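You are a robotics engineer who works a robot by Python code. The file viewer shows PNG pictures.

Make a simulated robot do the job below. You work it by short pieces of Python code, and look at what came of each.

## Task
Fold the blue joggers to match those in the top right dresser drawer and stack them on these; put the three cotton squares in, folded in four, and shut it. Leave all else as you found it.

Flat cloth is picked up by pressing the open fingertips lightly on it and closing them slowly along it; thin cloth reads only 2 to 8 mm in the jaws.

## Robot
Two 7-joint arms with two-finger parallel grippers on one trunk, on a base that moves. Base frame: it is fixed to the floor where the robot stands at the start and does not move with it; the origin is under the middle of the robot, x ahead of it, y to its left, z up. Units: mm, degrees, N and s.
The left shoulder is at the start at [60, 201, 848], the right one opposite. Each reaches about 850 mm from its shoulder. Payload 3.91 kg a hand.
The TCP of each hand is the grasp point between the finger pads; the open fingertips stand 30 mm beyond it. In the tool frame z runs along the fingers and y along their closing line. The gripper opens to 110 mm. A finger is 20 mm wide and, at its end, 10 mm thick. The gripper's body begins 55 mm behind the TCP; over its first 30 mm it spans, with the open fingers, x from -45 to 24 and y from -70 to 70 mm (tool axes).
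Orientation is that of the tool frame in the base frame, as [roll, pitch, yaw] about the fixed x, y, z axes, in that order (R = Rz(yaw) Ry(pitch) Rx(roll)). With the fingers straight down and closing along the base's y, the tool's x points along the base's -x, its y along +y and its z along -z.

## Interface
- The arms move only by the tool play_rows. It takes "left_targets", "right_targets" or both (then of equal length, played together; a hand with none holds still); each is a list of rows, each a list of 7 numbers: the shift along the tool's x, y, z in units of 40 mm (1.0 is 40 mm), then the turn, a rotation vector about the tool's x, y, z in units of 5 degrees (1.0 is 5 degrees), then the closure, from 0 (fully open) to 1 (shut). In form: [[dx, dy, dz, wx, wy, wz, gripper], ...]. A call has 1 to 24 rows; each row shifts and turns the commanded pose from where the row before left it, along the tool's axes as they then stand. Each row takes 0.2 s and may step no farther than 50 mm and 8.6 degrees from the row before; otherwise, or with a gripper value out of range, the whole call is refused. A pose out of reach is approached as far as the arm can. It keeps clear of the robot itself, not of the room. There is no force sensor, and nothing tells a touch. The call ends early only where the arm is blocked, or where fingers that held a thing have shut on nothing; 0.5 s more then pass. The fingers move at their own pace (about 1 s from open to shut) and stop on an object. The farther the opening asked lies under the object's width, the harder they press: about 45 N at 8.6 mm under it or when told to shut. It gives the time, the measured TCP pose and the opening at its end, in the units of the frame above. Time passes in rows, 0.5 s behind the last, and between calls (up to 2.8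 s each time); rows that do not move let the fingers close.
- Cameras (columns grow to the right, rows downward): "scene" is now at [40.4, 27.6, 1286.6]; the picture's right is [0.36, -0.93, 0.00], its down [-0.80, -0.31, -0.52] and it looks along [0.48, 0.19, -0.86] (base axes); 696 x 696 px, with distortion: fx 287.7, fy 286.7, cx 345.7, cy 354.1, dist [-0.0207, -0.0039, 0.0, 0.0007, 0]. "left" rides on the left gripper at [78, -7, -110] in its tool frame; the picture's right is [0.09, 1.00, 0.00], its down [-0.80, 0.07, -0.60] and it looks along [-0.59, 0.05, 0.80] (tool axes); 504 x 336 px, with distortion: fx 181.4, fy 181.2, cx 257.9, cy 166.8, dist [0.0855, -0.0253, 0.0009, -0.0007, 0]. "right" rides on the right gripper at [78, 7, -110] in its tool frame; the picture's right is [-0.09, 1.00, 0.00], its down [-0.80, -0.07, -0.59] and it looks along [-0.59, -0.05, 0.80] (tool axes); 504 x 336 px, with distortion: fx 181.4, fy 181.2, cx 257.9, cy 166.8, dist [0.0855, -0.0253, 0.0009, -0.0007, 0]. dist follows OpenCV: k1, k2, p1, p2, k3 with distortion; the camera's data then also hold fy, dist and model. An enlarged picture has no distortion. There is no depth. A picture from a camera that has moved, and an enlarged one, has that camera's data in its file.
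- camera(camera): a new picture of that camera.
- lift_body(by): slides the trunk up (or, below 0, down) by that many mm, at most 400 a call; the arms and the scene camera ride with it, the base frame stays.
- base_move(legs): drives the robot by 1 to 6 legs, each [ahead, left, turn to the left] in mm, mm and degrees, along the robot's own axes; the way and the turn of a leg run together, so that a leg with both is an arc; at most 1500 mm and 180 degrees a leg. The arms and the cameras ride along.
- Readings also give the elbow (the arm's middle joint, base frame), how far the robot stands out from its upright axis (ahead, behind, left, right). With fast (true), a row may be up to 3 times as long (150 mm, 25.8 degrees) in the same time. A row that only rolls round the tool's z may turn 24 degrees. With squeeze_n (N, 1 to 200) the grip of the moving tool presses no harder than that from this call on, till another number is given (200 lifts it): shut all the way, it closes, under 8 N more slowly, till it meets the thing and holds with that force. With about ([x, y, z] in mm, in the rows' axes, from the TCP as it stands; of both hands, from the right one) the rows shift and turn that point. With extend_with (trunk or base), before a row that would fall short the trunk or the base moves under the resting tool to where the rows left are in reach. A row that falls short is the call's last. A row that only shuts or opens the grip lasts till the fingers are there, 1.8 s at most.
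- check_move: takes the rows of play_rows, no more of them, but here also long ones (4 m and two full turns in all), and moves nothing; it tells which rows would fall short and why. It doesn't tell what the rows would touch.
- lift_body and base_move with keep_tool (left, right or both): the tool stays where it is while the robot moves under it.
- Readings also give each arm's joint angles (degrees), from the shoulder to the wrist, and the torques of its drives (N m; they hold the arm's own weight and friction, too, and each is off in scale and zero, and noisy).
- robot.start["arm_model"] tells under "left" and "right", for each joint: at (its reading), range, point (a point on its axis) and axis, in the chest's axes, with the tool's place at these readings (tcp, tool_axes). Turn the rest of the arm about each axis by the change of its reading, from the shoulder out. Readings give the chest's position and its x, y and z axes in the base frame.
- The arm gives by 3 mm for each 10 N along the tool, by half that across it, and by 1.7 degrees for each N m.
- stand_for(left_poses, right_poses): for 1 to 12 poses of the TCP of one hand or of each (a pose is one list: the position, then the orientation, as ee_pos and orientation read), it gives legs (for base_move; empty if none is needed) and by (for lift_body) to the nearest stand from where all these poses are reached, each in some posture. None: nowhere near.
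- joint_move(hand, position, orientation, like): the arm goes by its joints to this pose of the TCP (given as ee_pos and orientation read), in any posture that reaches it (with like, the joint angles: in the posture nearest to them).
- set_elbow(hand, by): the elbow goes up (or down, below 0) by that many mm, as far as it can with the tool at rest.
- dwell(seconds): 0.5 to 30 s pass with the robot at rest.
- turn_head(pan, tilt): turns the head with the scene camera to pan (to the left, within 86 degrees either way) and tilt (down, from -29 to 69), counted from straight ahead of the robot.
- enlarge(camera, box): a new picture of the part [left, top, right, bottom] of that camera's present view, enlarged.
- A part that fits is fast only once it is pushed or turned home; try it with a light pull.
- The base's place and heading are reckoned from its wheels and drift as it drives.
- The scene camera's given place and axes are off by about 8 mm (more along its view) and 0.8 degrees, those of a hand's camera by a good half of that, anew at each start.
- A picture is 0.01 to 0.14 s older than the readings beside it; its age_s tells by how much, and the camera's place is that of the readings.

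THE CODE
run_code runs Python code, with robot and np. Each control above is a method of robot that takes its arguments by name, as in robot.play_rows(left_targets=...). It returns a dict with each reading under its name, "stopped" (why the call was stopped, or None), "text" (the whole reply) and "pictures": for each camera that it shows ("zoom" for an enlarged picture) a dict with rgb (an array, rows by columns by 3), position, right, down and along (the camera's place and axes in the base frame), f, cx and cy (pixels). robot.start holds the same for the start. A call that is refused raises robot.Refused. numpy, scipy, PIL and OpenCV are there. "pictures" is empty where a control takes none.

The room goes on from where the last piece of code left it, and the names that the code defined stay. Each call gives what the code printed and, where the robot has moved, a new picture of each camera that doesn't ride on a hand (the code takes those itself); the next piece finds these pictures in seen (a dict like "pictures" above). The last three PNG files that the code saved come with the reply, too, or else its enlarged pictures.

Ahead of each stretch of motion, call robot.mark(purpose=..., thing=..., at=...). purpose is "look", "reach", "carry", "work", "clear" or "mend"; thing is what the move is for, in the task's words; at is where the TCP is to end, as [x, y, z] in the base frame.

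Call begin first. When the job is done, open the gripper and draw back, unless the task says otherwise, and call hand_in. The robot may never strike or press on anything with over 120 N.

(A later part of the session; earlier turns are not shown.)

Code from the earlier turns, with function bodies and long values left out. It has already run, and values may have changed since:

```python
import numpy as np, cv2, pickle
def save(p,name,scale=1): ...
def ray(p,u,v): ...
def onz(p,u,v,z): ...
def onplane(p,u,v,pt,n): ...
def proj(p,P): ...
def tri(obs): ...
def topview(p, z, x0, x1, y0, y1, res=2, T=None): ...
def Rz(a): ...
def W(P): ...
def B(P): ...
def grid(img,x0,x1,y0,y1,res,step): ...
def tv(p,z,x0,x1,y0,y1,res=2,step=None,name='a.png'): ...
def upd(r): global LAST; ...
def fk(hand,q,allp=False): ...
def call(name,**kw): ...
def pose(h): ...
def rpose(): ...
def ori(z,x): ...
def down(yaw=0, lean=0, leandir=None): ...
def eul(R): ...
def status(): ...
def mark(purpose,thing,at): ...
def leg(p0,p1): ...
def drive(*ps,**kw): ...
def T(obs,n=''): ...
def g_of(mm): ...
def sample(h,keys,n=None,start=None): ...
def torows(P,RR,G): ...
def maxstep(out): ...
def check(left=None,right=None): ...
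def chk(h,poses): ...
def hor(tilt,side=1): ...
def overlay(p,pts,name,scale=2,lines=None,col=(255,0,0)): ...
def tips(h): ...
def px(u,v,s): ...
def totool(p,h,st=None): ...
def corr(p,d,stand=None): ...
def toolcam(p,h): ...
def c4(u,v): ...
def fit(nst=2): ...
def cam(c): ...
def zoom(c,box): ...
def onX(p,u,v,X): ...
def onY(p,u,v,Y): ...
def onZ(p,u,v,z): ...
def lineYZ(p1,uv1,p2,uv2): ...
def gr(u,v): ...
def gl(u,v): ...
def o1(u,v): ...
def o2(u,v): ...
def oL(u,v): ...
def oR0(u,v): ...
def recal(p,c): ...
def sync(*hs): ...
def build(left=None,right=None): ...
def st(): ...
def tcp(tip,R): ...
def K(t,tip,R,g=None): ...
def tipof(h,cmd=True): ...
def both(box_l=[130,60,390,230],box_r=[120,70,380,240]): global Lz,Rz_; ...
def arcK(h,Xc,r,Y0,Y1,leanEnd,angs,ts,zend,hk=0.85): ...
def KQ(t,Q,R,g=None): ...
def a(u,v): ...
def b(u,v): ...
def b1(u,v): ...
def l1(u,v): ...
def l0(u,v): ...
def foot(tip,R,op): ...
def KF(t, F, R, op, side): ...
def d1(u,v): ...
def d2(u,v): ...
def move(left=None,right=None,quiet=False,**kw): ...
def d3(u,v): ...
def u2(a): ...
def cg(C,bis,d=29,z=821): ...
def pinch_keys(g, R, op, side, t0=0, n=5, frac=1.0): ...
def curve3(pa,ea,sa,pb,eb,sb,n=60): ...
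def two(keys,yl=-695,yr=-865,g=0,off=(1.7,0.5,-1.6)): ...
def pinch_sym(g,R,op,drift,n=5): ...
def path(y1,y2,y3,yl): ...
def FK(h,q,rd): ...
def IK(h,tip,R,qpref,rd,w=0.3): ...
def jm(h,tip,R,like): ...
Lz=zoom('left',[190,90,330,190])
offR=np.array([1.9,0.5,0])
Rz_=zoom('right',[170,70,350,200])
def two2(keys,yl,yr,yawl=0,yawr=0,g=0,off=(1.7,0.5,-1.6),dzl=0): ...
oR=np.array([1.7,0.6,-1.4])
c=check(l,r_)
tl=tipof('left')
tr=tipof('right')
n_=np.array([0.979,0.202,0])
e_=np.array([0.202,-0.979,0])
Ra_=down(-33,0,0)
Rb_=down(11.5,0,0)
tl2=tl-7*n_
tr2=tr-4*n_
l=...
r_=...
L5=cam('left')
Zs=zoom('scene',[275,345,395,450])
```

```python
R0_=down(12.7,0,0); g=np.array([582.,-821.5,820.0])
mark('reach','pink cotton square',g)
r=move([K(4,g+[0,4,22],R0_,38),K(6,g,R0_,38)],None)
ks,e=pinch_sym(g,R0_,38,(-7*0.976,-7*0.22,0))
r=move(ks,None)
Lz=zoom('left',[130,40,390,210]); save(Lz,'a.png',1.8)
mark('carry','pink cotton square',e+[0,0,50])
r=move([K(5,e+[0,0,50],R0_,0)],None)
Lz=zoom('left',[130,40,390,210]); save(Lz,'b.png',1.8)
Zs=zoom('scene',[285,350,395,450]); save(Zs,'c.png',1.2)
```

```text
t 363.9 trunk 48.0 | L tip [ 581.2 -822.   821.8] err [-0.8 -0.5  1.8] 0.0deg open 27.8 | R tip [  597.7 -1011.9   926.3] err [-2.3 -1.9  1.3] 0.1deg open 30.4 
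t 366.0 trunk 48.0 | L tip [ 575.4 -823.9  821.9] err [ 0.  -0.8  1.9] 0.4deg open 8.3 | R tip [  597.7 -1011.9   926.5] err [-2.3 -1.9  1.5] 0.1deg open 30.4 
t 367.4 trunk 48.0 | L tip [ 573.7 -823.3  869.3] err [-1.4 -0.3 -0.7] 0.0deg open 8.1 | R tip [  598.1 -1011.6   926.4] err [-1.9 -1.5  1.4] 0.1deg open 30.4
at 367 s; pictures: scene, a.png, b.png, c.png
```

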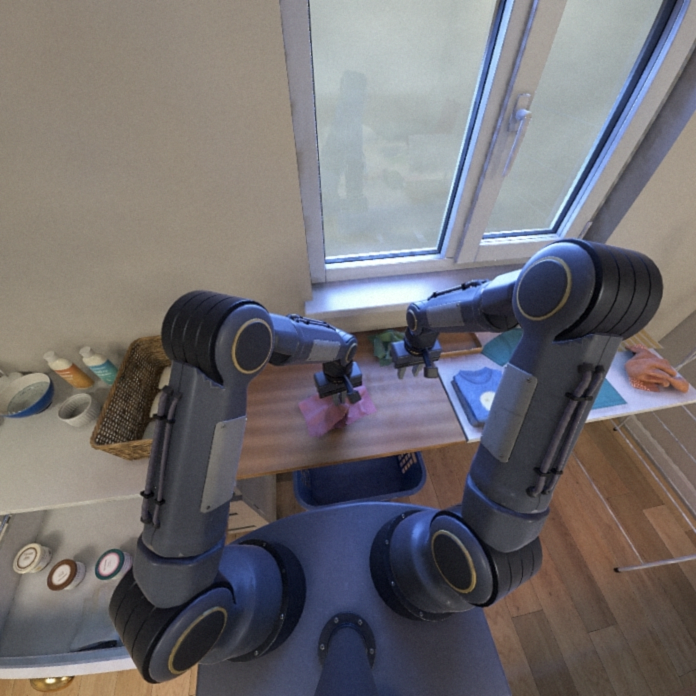

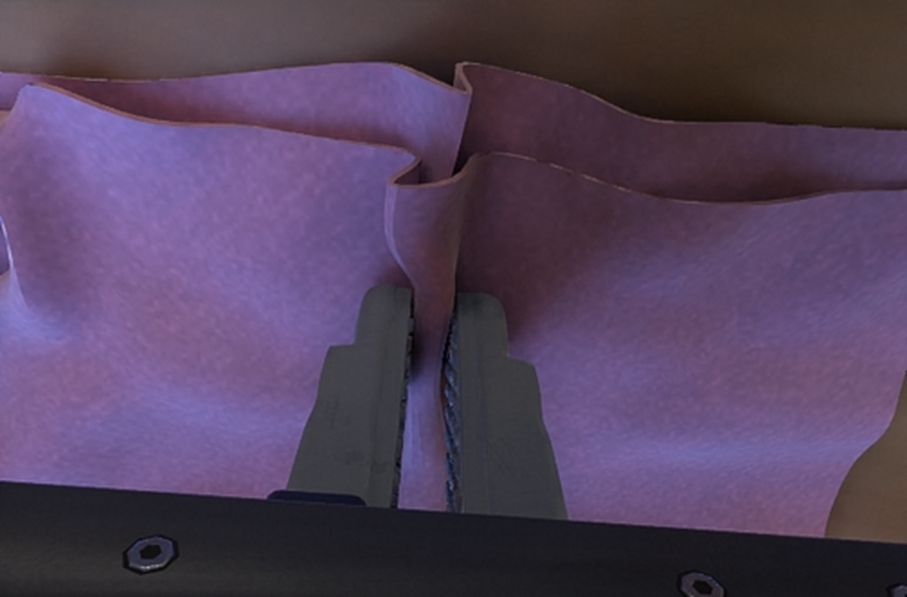

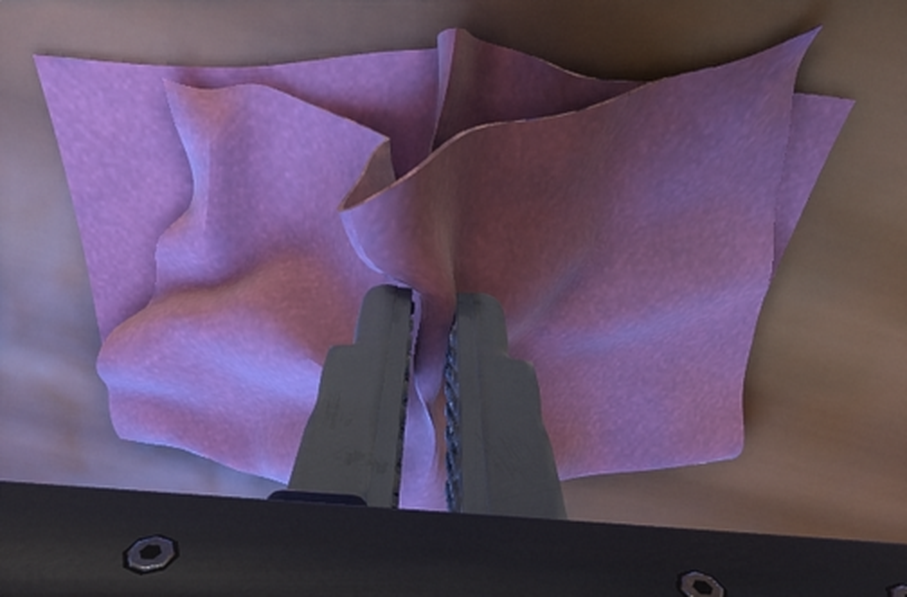

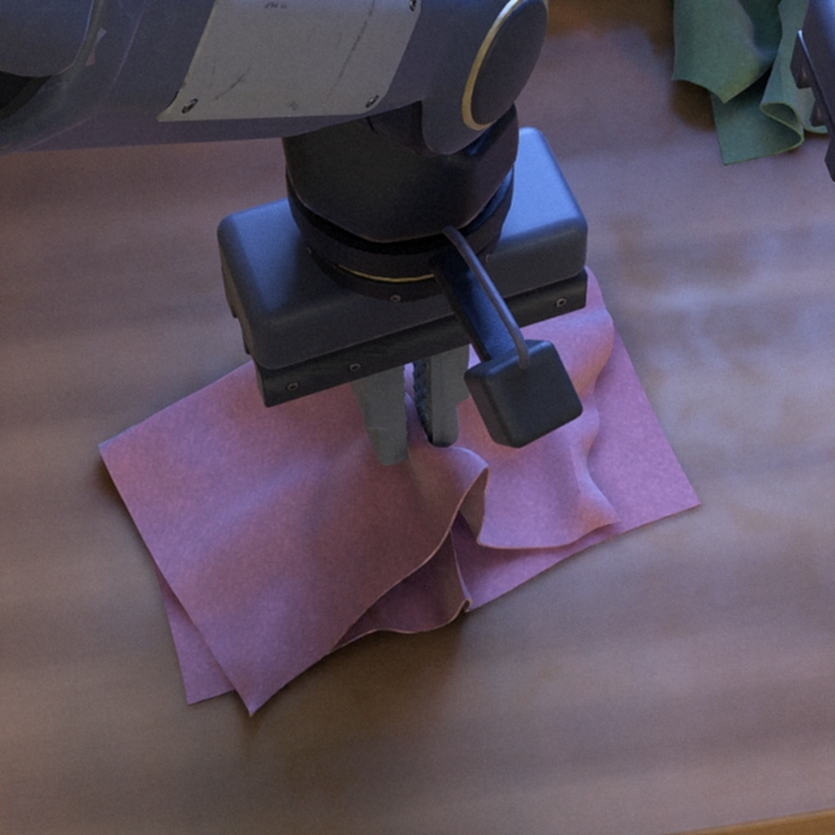

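```python
mark('carry','pink cotton square',(570,-815,975))
r=move([K(7,(570,-815,975),down(8,0,0),0)],None)
Lz=zoom('left',[150,20,370,190]); save(Lz,'a.png',1.8); Rz_=zoom('right',[330,20,500,200]); save(Rz_,'b.png',1.8)
Zs=zoom('scene',[285,350,385,450]); save(Zs,'c.png',1.2)
```

```text
t 369.2 trunk 48.0 | L tip [ 569.3 -815.5  974.7] err [-0.6 -0.6 -0.3] 0.2deg open 8.1 | R tip [  598.1 -1011.4   926.4] err [-1.9 -1.4  1.4] 0.1deg open 30.4
at 370 s; pictures: scene, a.png, b.png, c.png
```

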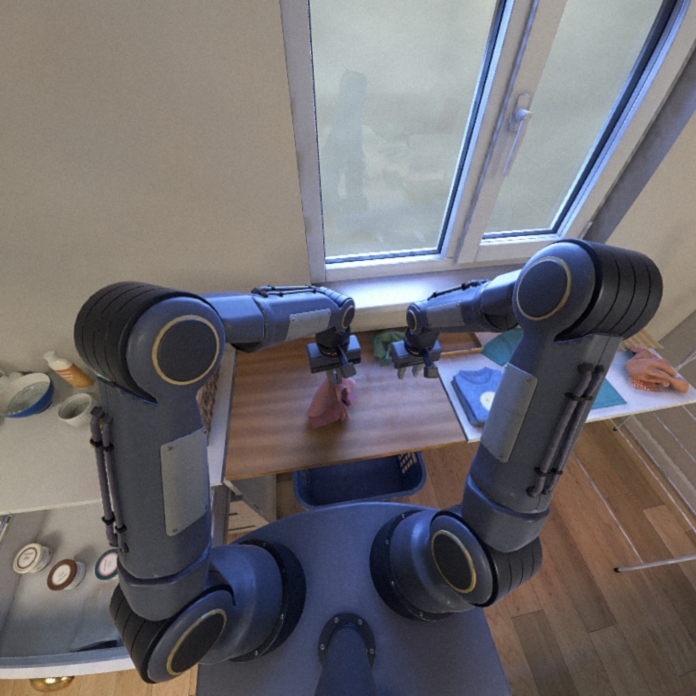

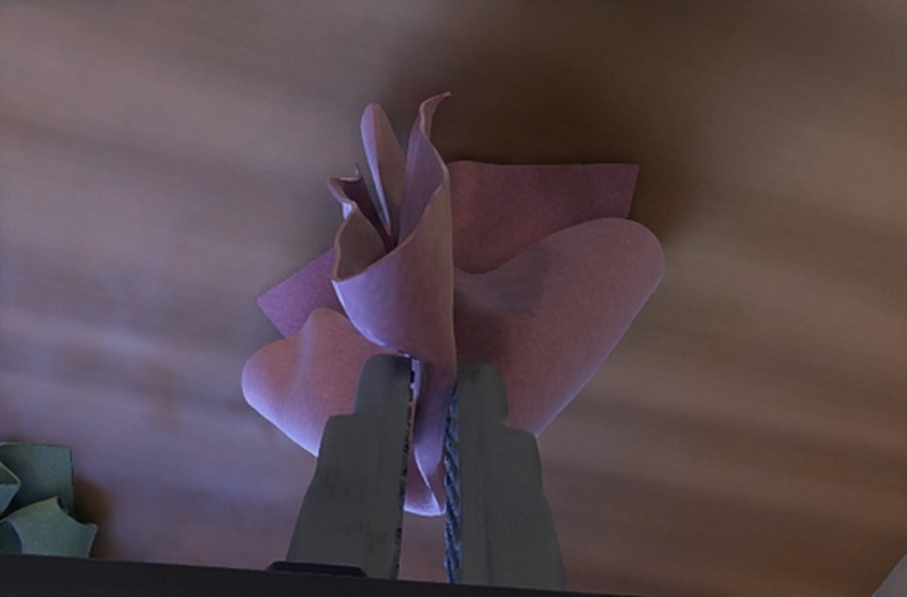

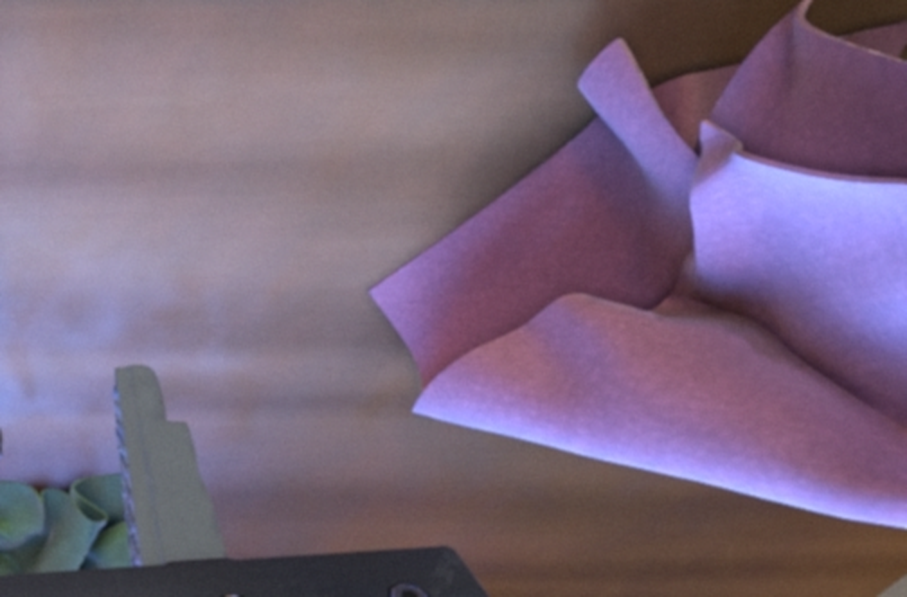

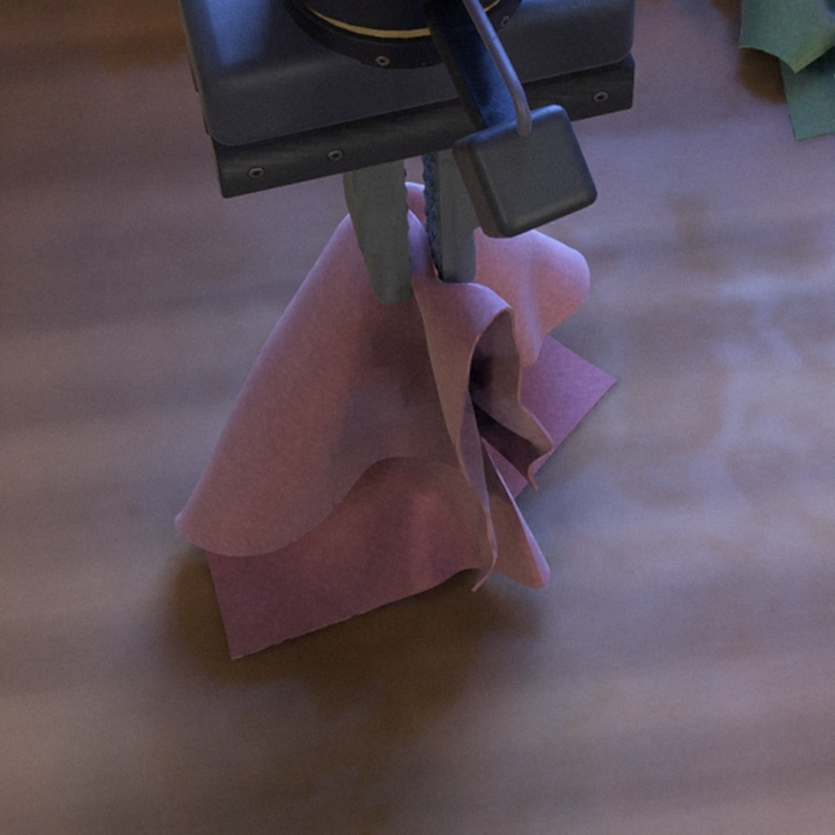

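```python
mark('mend','pink cotton square',(715,-800,835))
Rq=down(8,0,0)
l=[K(4,(630,-808,930),Rq,0),K(8,(690,-802,865),Rq,0),K(10,(712,-800,838),Rq,0),K(12,(714,-800,839),Rq,45),K(17,(640,-745,925),down(0,0,0),30)]
r=move(l,None)
Zs=zoom('scene',[280,330,400,450]); save(Zs,'a.png',1.2)
tv(Zs,821,480,800,-1000,-640,0.45,20,'c.png')
```

```text
t 373.9 trunk 48.0 | L tip [ 638.4 -745.6  923.7] err [-1.7 -0.7 -1.3] 0.3deg open 29.9 | R tip [  598.2 -1011.4   926.3] err [-1.7 -1.4  1.3] 0.1deg open 30.4
at 374 s; pictures: scene, a.png, c.png
```

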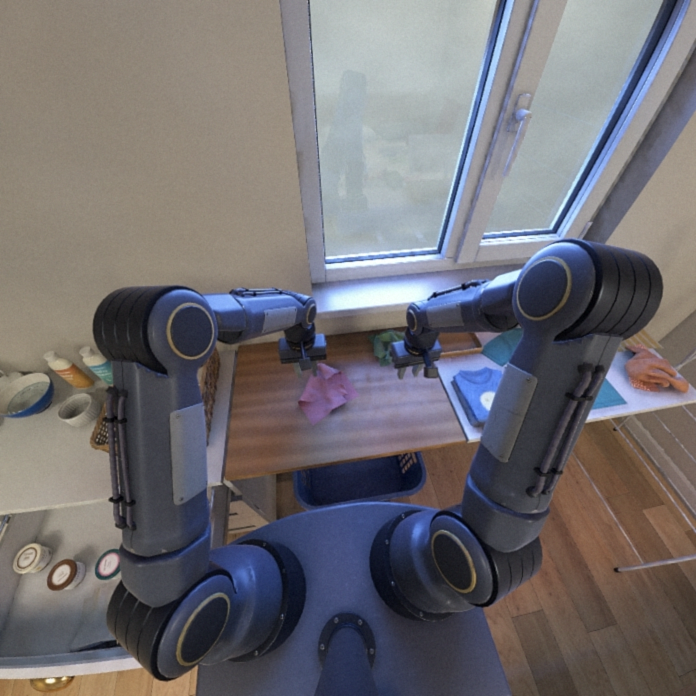

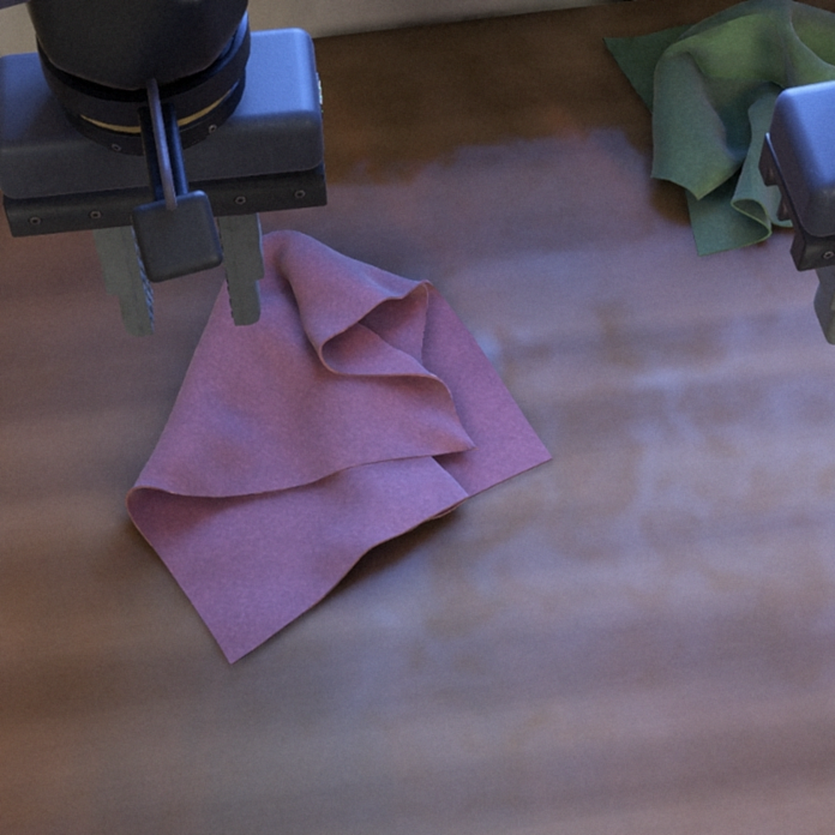

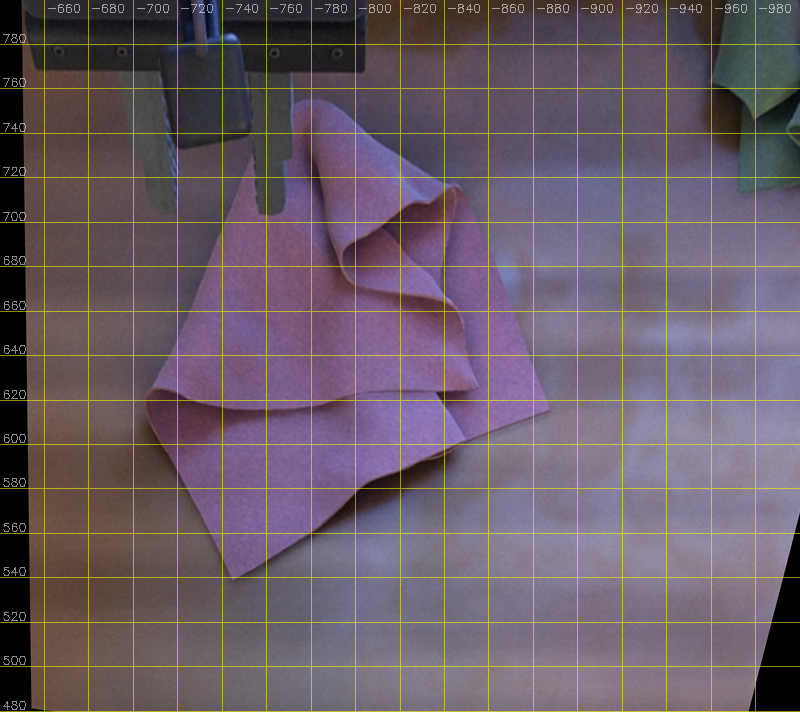

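```python
RL=down(27,4,27); gL=np.array([563.5,-759.0,819.8])
mark('mend','pink cotton square',gL)
r=move([K(5,gL+[0,1,20],RL,30),K(7,gL,RL,30)],None)
Lz=zoom('left',[180,80,340,200]); save(Lz,'a.png',1.5)
ks,eL=pinch_keys(gL,RL,30,+1,frac=0.6)
r=move(ks,None)
if r['left_opening']>1:
    r=move([K(2,eL+[-4,10,10],RL,0),K(8,(548,-682,840),down(18,2,18),0)],[K(8,(622,-872,880),down(18,4,18),30)])
    R5=cam('right'); save(R5,'b.png',2); tv(R5,821,500,760,-960,-660,0.4,20,'c.png')
```

```text
t 375.5 trunk 48.0 | L tip [ 561.9 -758.6  822. ] err [-1.6  0.3  2.2] 0.2deg open 29.9 | R tip [  597.9 -1011.4   926.7] err [-2.1 -1.4  1.7] 0.1deg open 30.4 
t 377.0 trunk 48.0 | L tip [ 558.9 -753.3  822. ] err [-0.9 -1.5  2.2] 0.1deg open 2.6 | R tip [  598.  -1011.7   926.4] err [-2.  -1.7  1.4] 0.1deg open 30.4 
t 379.2 trunk 48.0 | L tip [ 546.6 -681.1  840.2] err [-1.3  0.8  0.2] 0.4deg open 2.6 | R tip [ 620.  -872.9  881.7] err [-1.9 -0.8  1.7] 0.2deg open 30.4
at 380 s; pictures: scene, a.png, b.png, c.png
```

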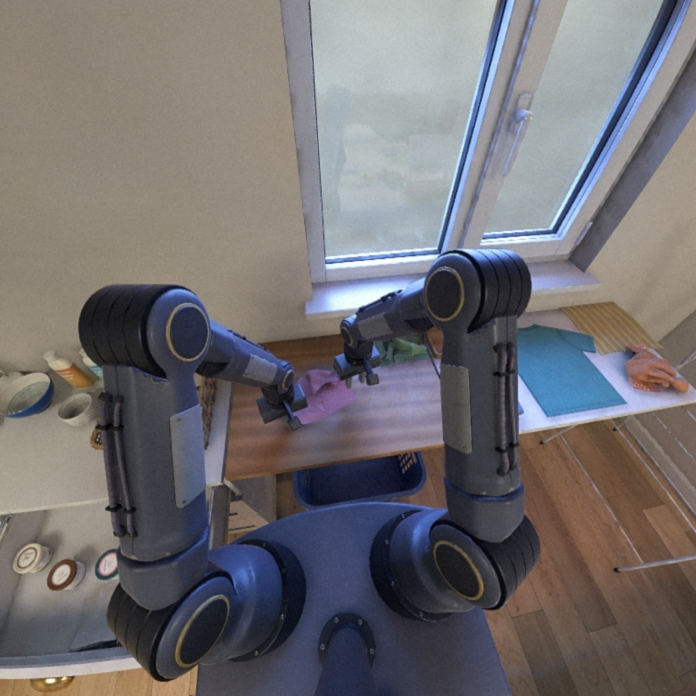

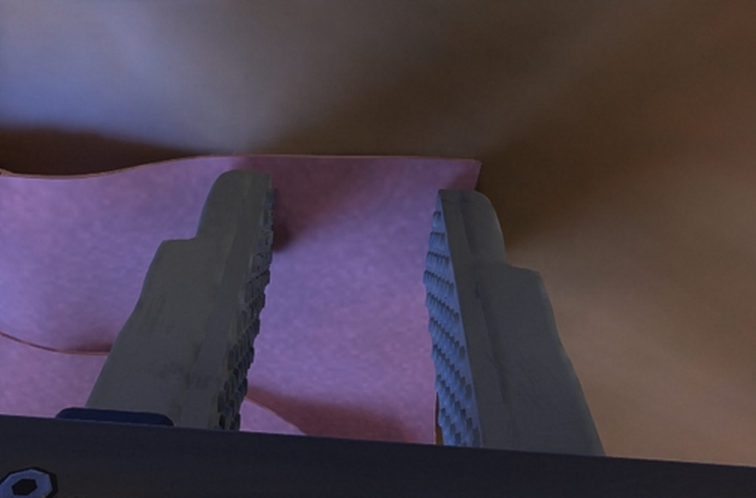

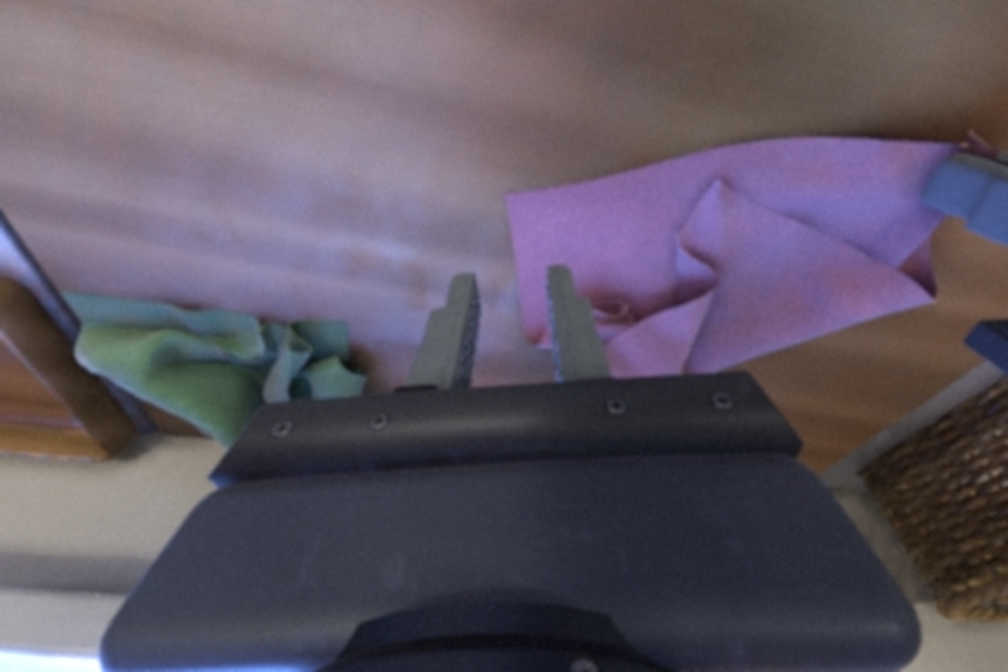

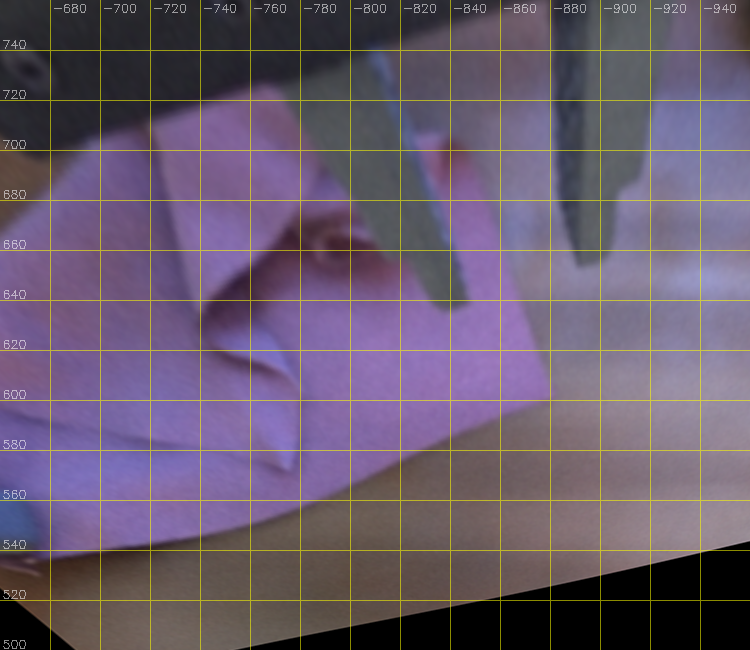

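```python
RR=down(21,4,21); gR=np.array([605.5,-853.8,818.5])+offR
mark('mend','pink cotton square',gR)
r=move(None,[K(3,gR+[0,-2,16],RR,30),K(5,gR,RR,30)])
Rz_=zoom('right',[180,80,340,200]); save(Rz_,'a.png',1.5)
ks,eR=pinch_keys(gR,RR,30,+1,frac=1.0)
r=move(None,ks)
if r['right_opening']>1:
    l=[K(4,(545,-684,885),down(12,0,0),0),K(9,(515,-690,985),down(4,-10,0),0),K(14,(480,-695,1075),down(0,-20,0),0)]
    r_=[K(4,(582,-851,880),down(12,0,0),0),K(9,(527,-860,983),down(4,-10,0),0),K(14,(481.7,-865,1073.5),down(0,-20,0),0)]
    mark('work','pink cotton square',(480,-695,1075))
    r=move(l,r_)
    Zs=zoom('scene',[240,320,400,480]); save(Zs,'c.png',1.2)
```

```text
t 380.8 trunk 48.0 | L tip [ 546.1 -681.3  839.8] err [-1.8  0.6 -0.2] 0.4deg open 2.6 | R tip [ 605.5 -854.6  822.1] err [-1.8 -1.3  3.6] 0.3deg open 30.4 
t 382.4 trunk 48.0 | L tip [ 546.4 -681.1  839.4] err [-1.5  0.7 -0.6] 0.4deg open 2.6 | R tip [ 601.5 -841.7  822.1] err [-1.2 -0.8  3.6] 0.3deg open 2.6 
t 385.6 trunk 48.0 | L tip [ 479.2 -694.7 1075.1] err [-0.9  0.2  0.1] 0.3deg open 2.6 | R tip [ 479.7 -865.9 1075.2] err [-2.  -0.9  1.7] 0.2deg open 2.6
at 387 s; pictures: scene, a.png, c.png
```

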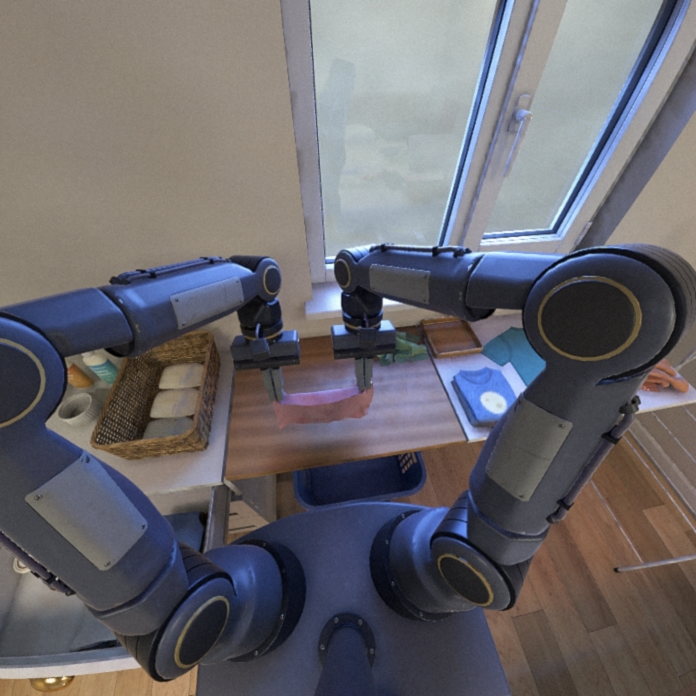

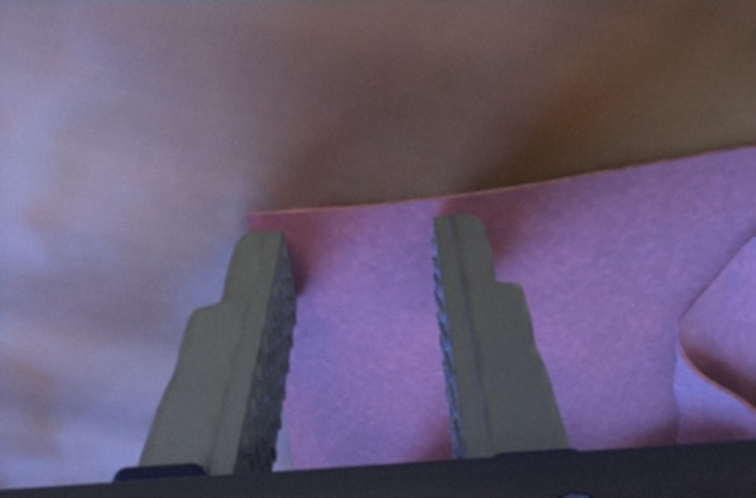

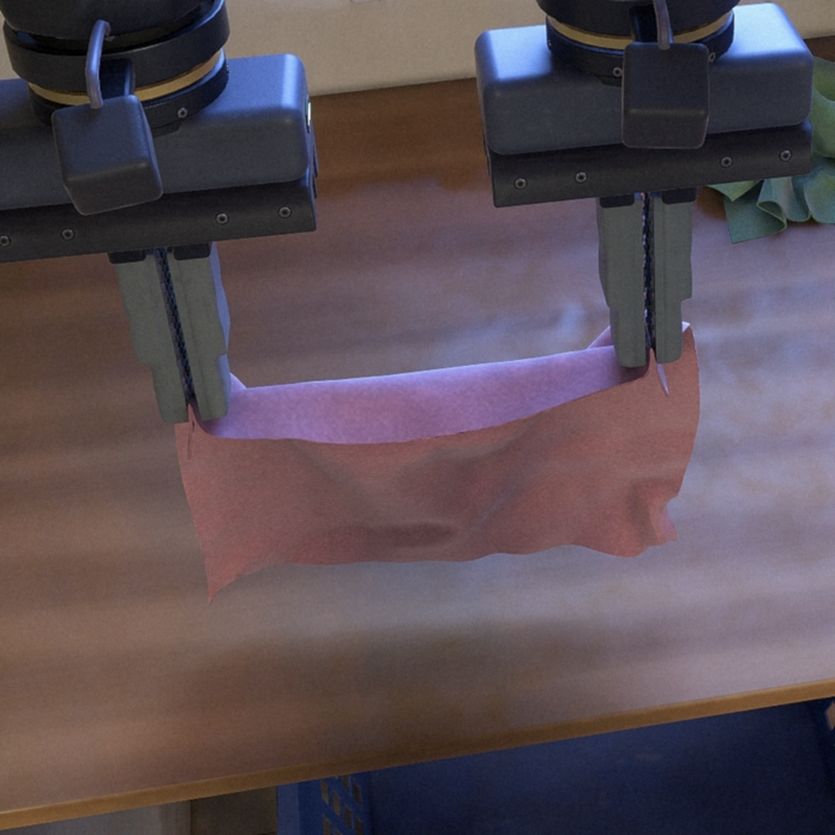

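```python
l,r_=two([(3,505,1043,-20),(7,588,986,-20),(11,660,930,-20)])
mark('work','pink cotton square',(660,-695,930))
r=move(l,r_)
Zs=zoom('scene',[250,320,390,460]); save(Zs,'a.png',1.2)
tv(Zs,821,480,740,-940,-620,0.4,20,'b.png')
```

```text
t 389.7 trunk 48.0 | L tip [ 658.8 -694.3  929.1] err [-1.2  0.6 -0.9] 0.3deg open 2.6 | R tip [ 660.5 -865.8  929.6] err [-1.2 -1.3  1.2] 0.2deg open 2.6
at 390 s; pictures: scene, a.png, b.png
```

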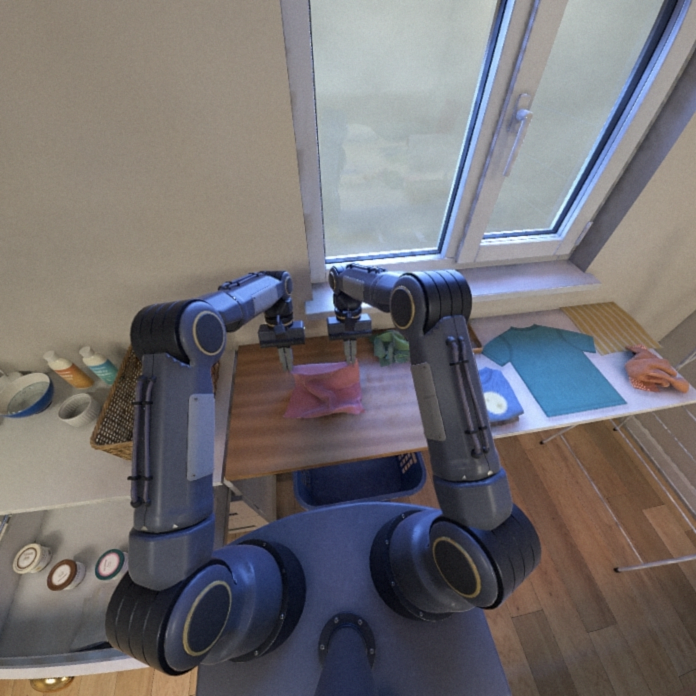

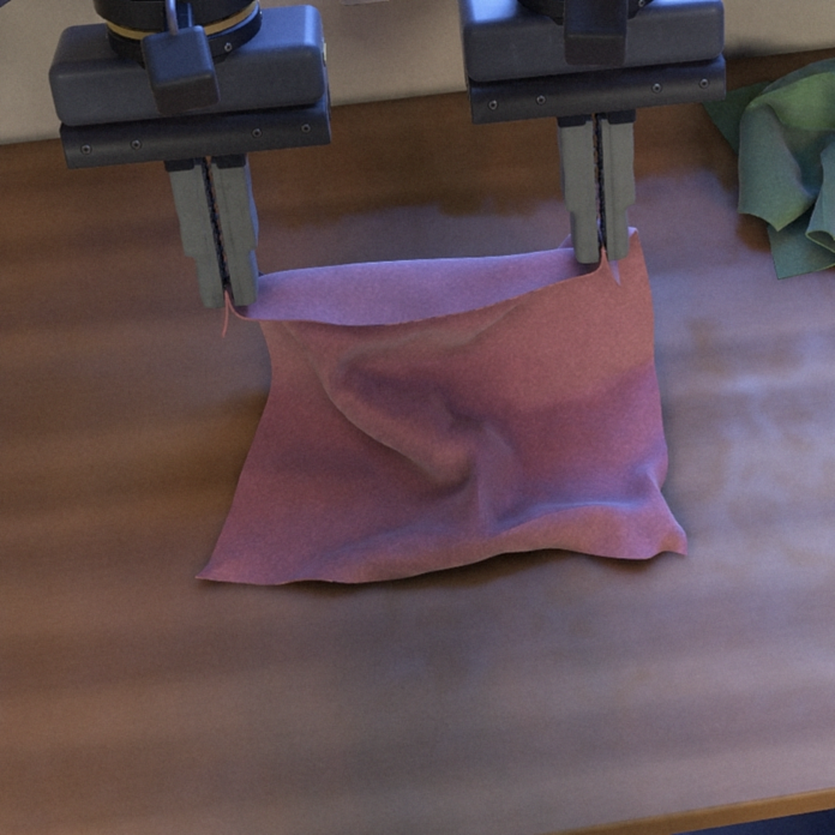

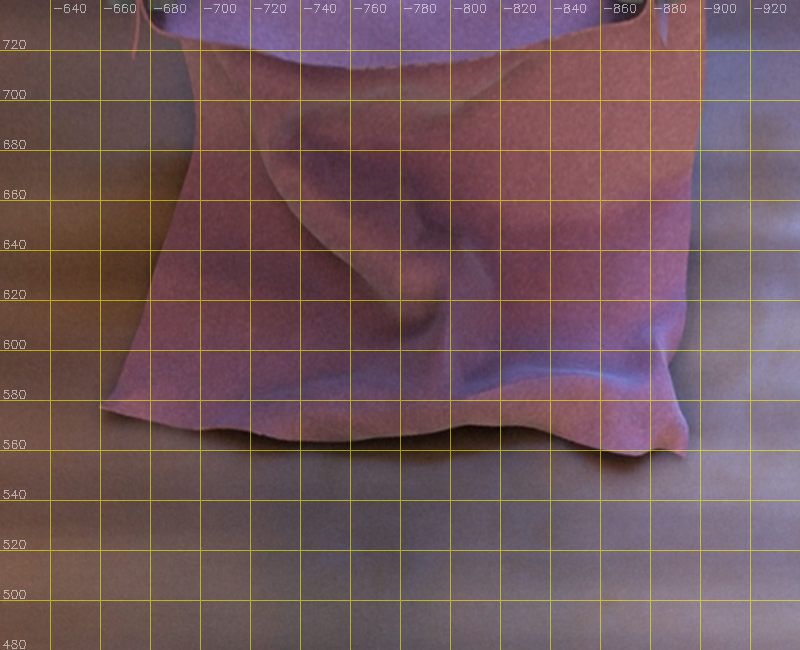

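```python
l,r_=two([(3,700,900,-14),(6,738,868,-6)],yl=-694,yr=-866)
mark('work','pink cotton square',(738,-694,868))
r=move(l,r_)
Zs=zoom('scene',[250,310,390,450]); save(Zs,'a.png',1.2)
tv(Zs,821,520,800,-940,-620,0.4,20,'b.png')
```

```text
t 391.5 trunk 48.0 | L tip [ 736.6 -693.6  867.3] err [-1.3  0.4 -0.7] 0.2deg open 2.6 | R tip [ 738.6 -866.9  867.3] err [-1.  -1.4  0.9] 0.2deg open 2.6
at 392 s; pictures: scene, a.png, b.png
```

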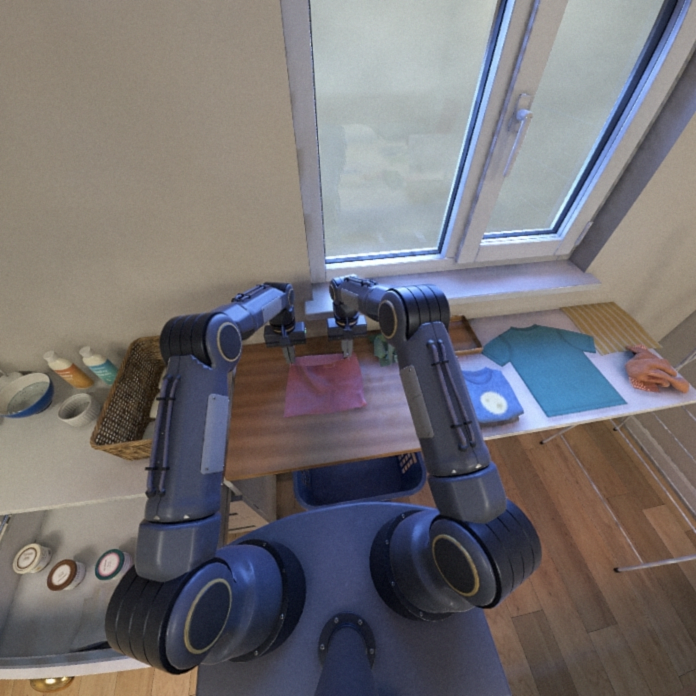

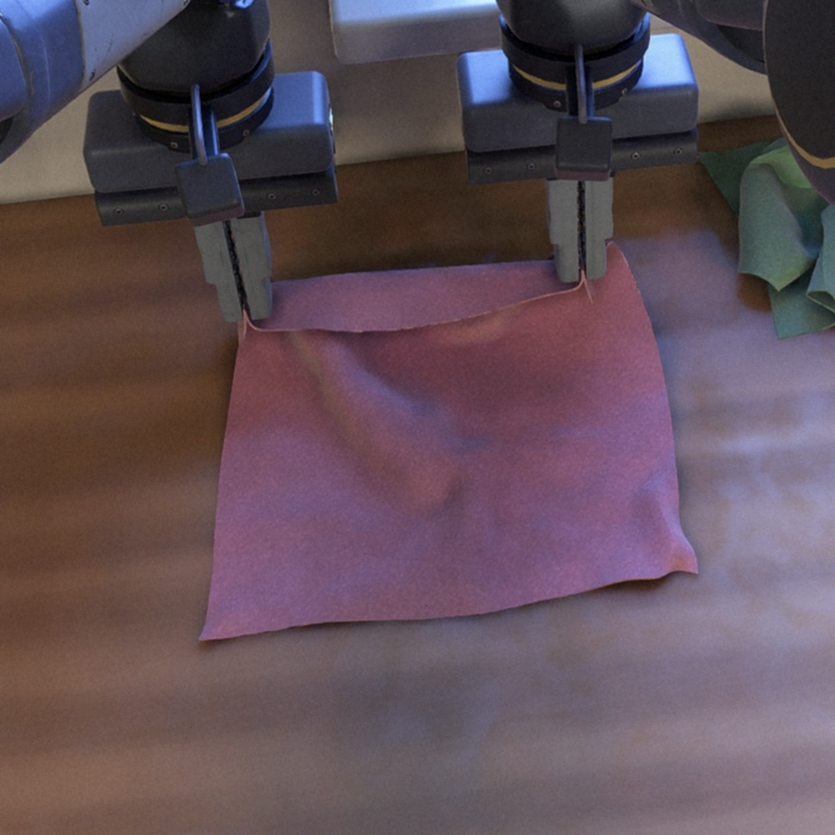

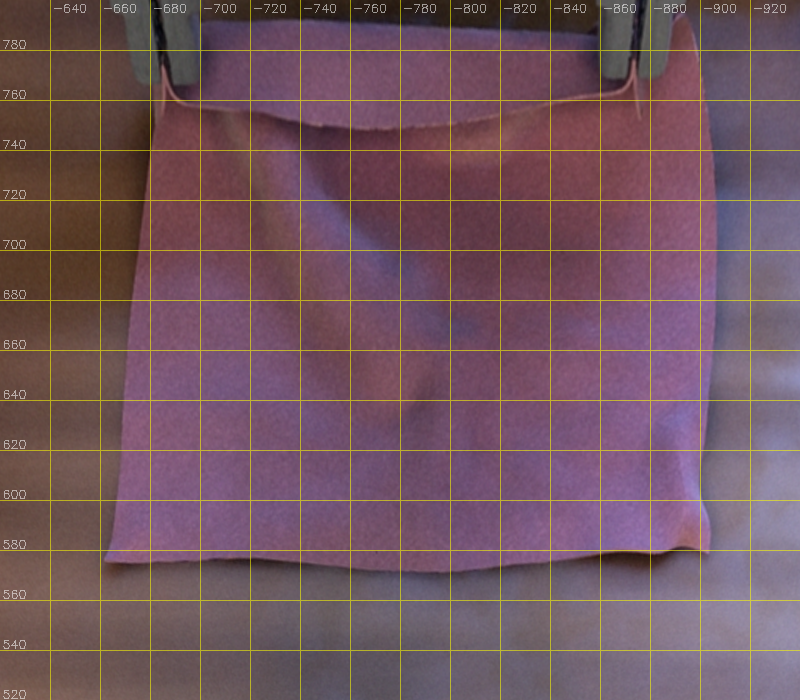

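```python
l,r_=two([(3,695,878,-6),(6,648,862,-3),(9,606,842,0),(12,586,827,3)],yl=-699,yr=-868.5)
mark('work','pink cotton square',(586,-699,827))
r=move(l,r_)
both([100,60,400,230],[120,60,420,230]); save(Lz,'a.png',2); save(Rz_,'b.png',2)
Zs=zoom('scene',[265,345,385,450]); save(Zs,'c.png',1.2)
```

```text
t 394.6 trunk 48.0 | L tip [ 584.6 -698.3  826.6] err [-1.3  0.6 -0.4] 0.3deg open 2.6 | R tip [ 586.2 -869.2  826.5] err [-1.5 -1.1  1.1] 0.2deg open 2.6
at 395 s; pictures: scene, a.png, b.png, c.png
```

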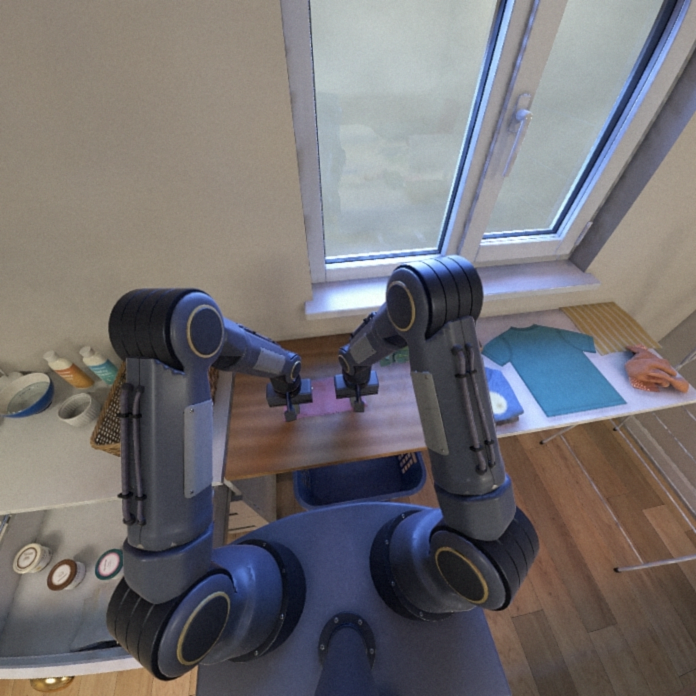

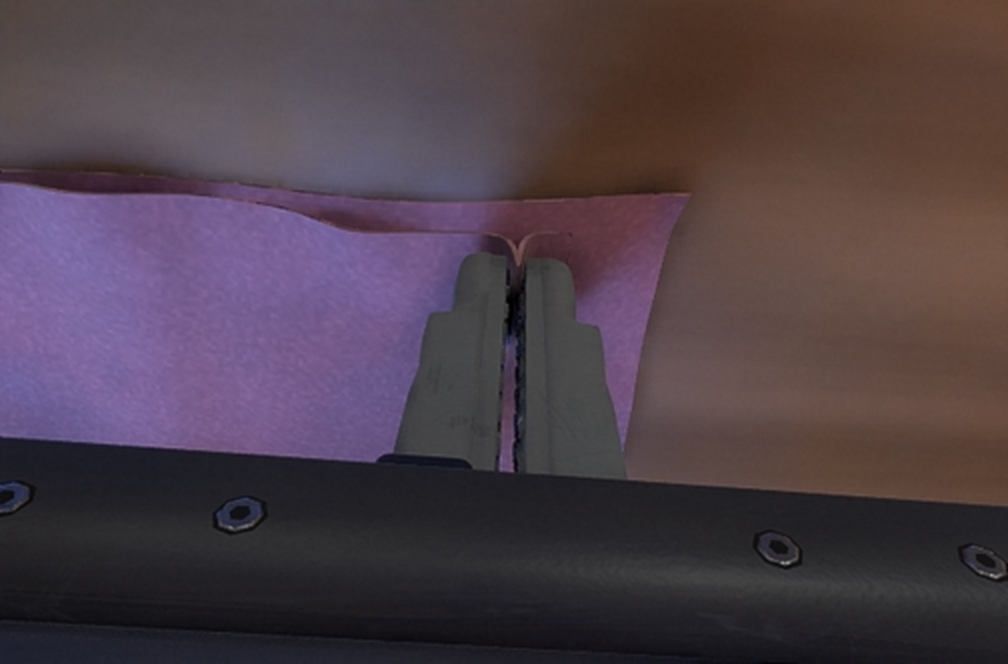

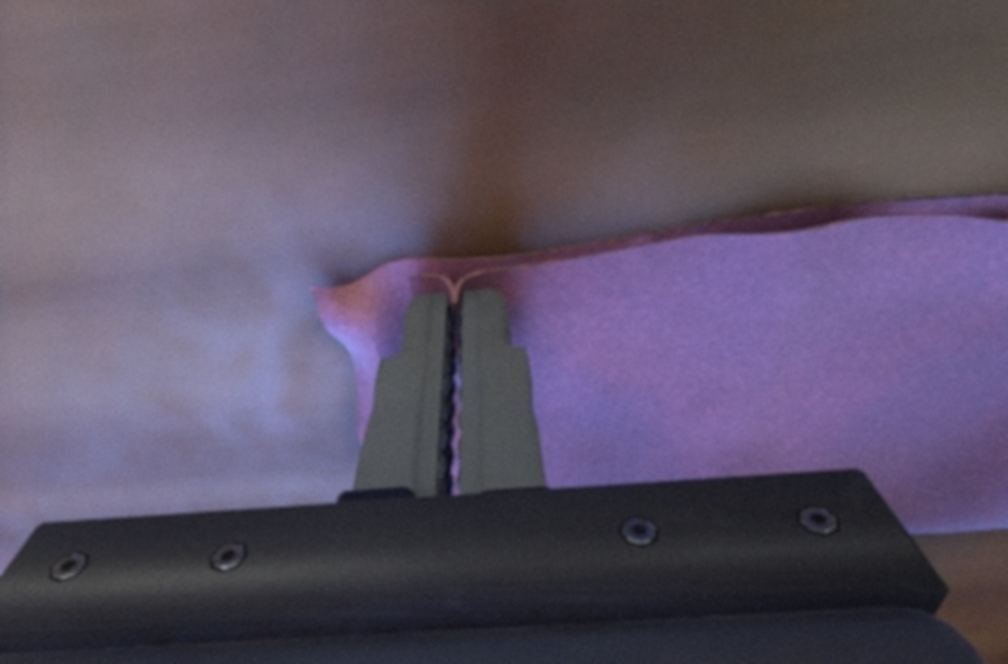

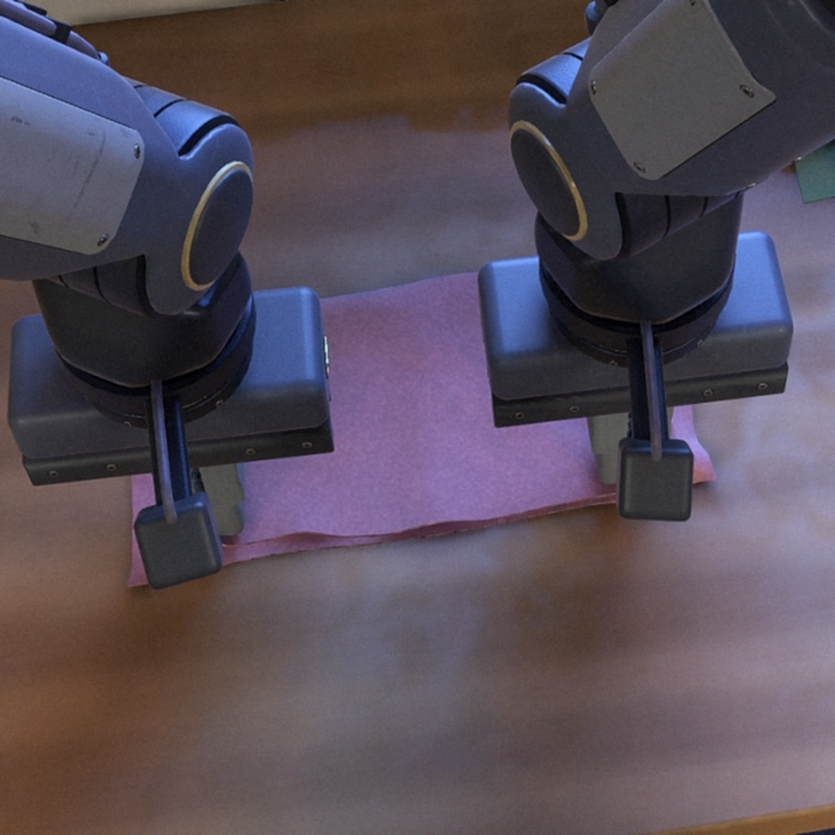

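```python
tl=tipof('left'); tr=tipof('right'); Rq=down(0,3,0)
mark('clear','pink cotton square',(610,-735,905))
l=[K(1,tl+[-3,5,0],Rq,14),K(3,tl+[-4,18,1],Rq,40),K(5,tl+[0,18,20],Rq,50),K(10,(610,-730,905),down(0,0,0),50)]
r_=[K(1,tr+[-1,-4,0],Rq,14),K(3,tr+[-1,-17,1],Rq,40),K(5,tr+[3,-19,20],Rq,40),K(10,(600,-975,925),down(0,0,0),40)]
r=move(l,r_)
L5=cam('left');R5=cam('right'); Zs=zoom('scene',[265,345,385,450]); save(Zs,'a.png',1.2)
tv(L5,823,530,740,-940,-620,0.4,20,'b.png');tv(R5,823,530,740,-940,-620,0.4,20,'c.png')
```

```text
t 397.2 trunk 48.0 | L tip [ 608.7 -729.6  904.5] err [-1.2  0.5 -0.5] 0.2deg open 50.2 | R tip [ 598.5 -975.9  926.3] err [-1.5 -0.9  1.3] 0.1deg open 40.0
at 397 s; pictures: scene, a.png, b.png, c.png
```

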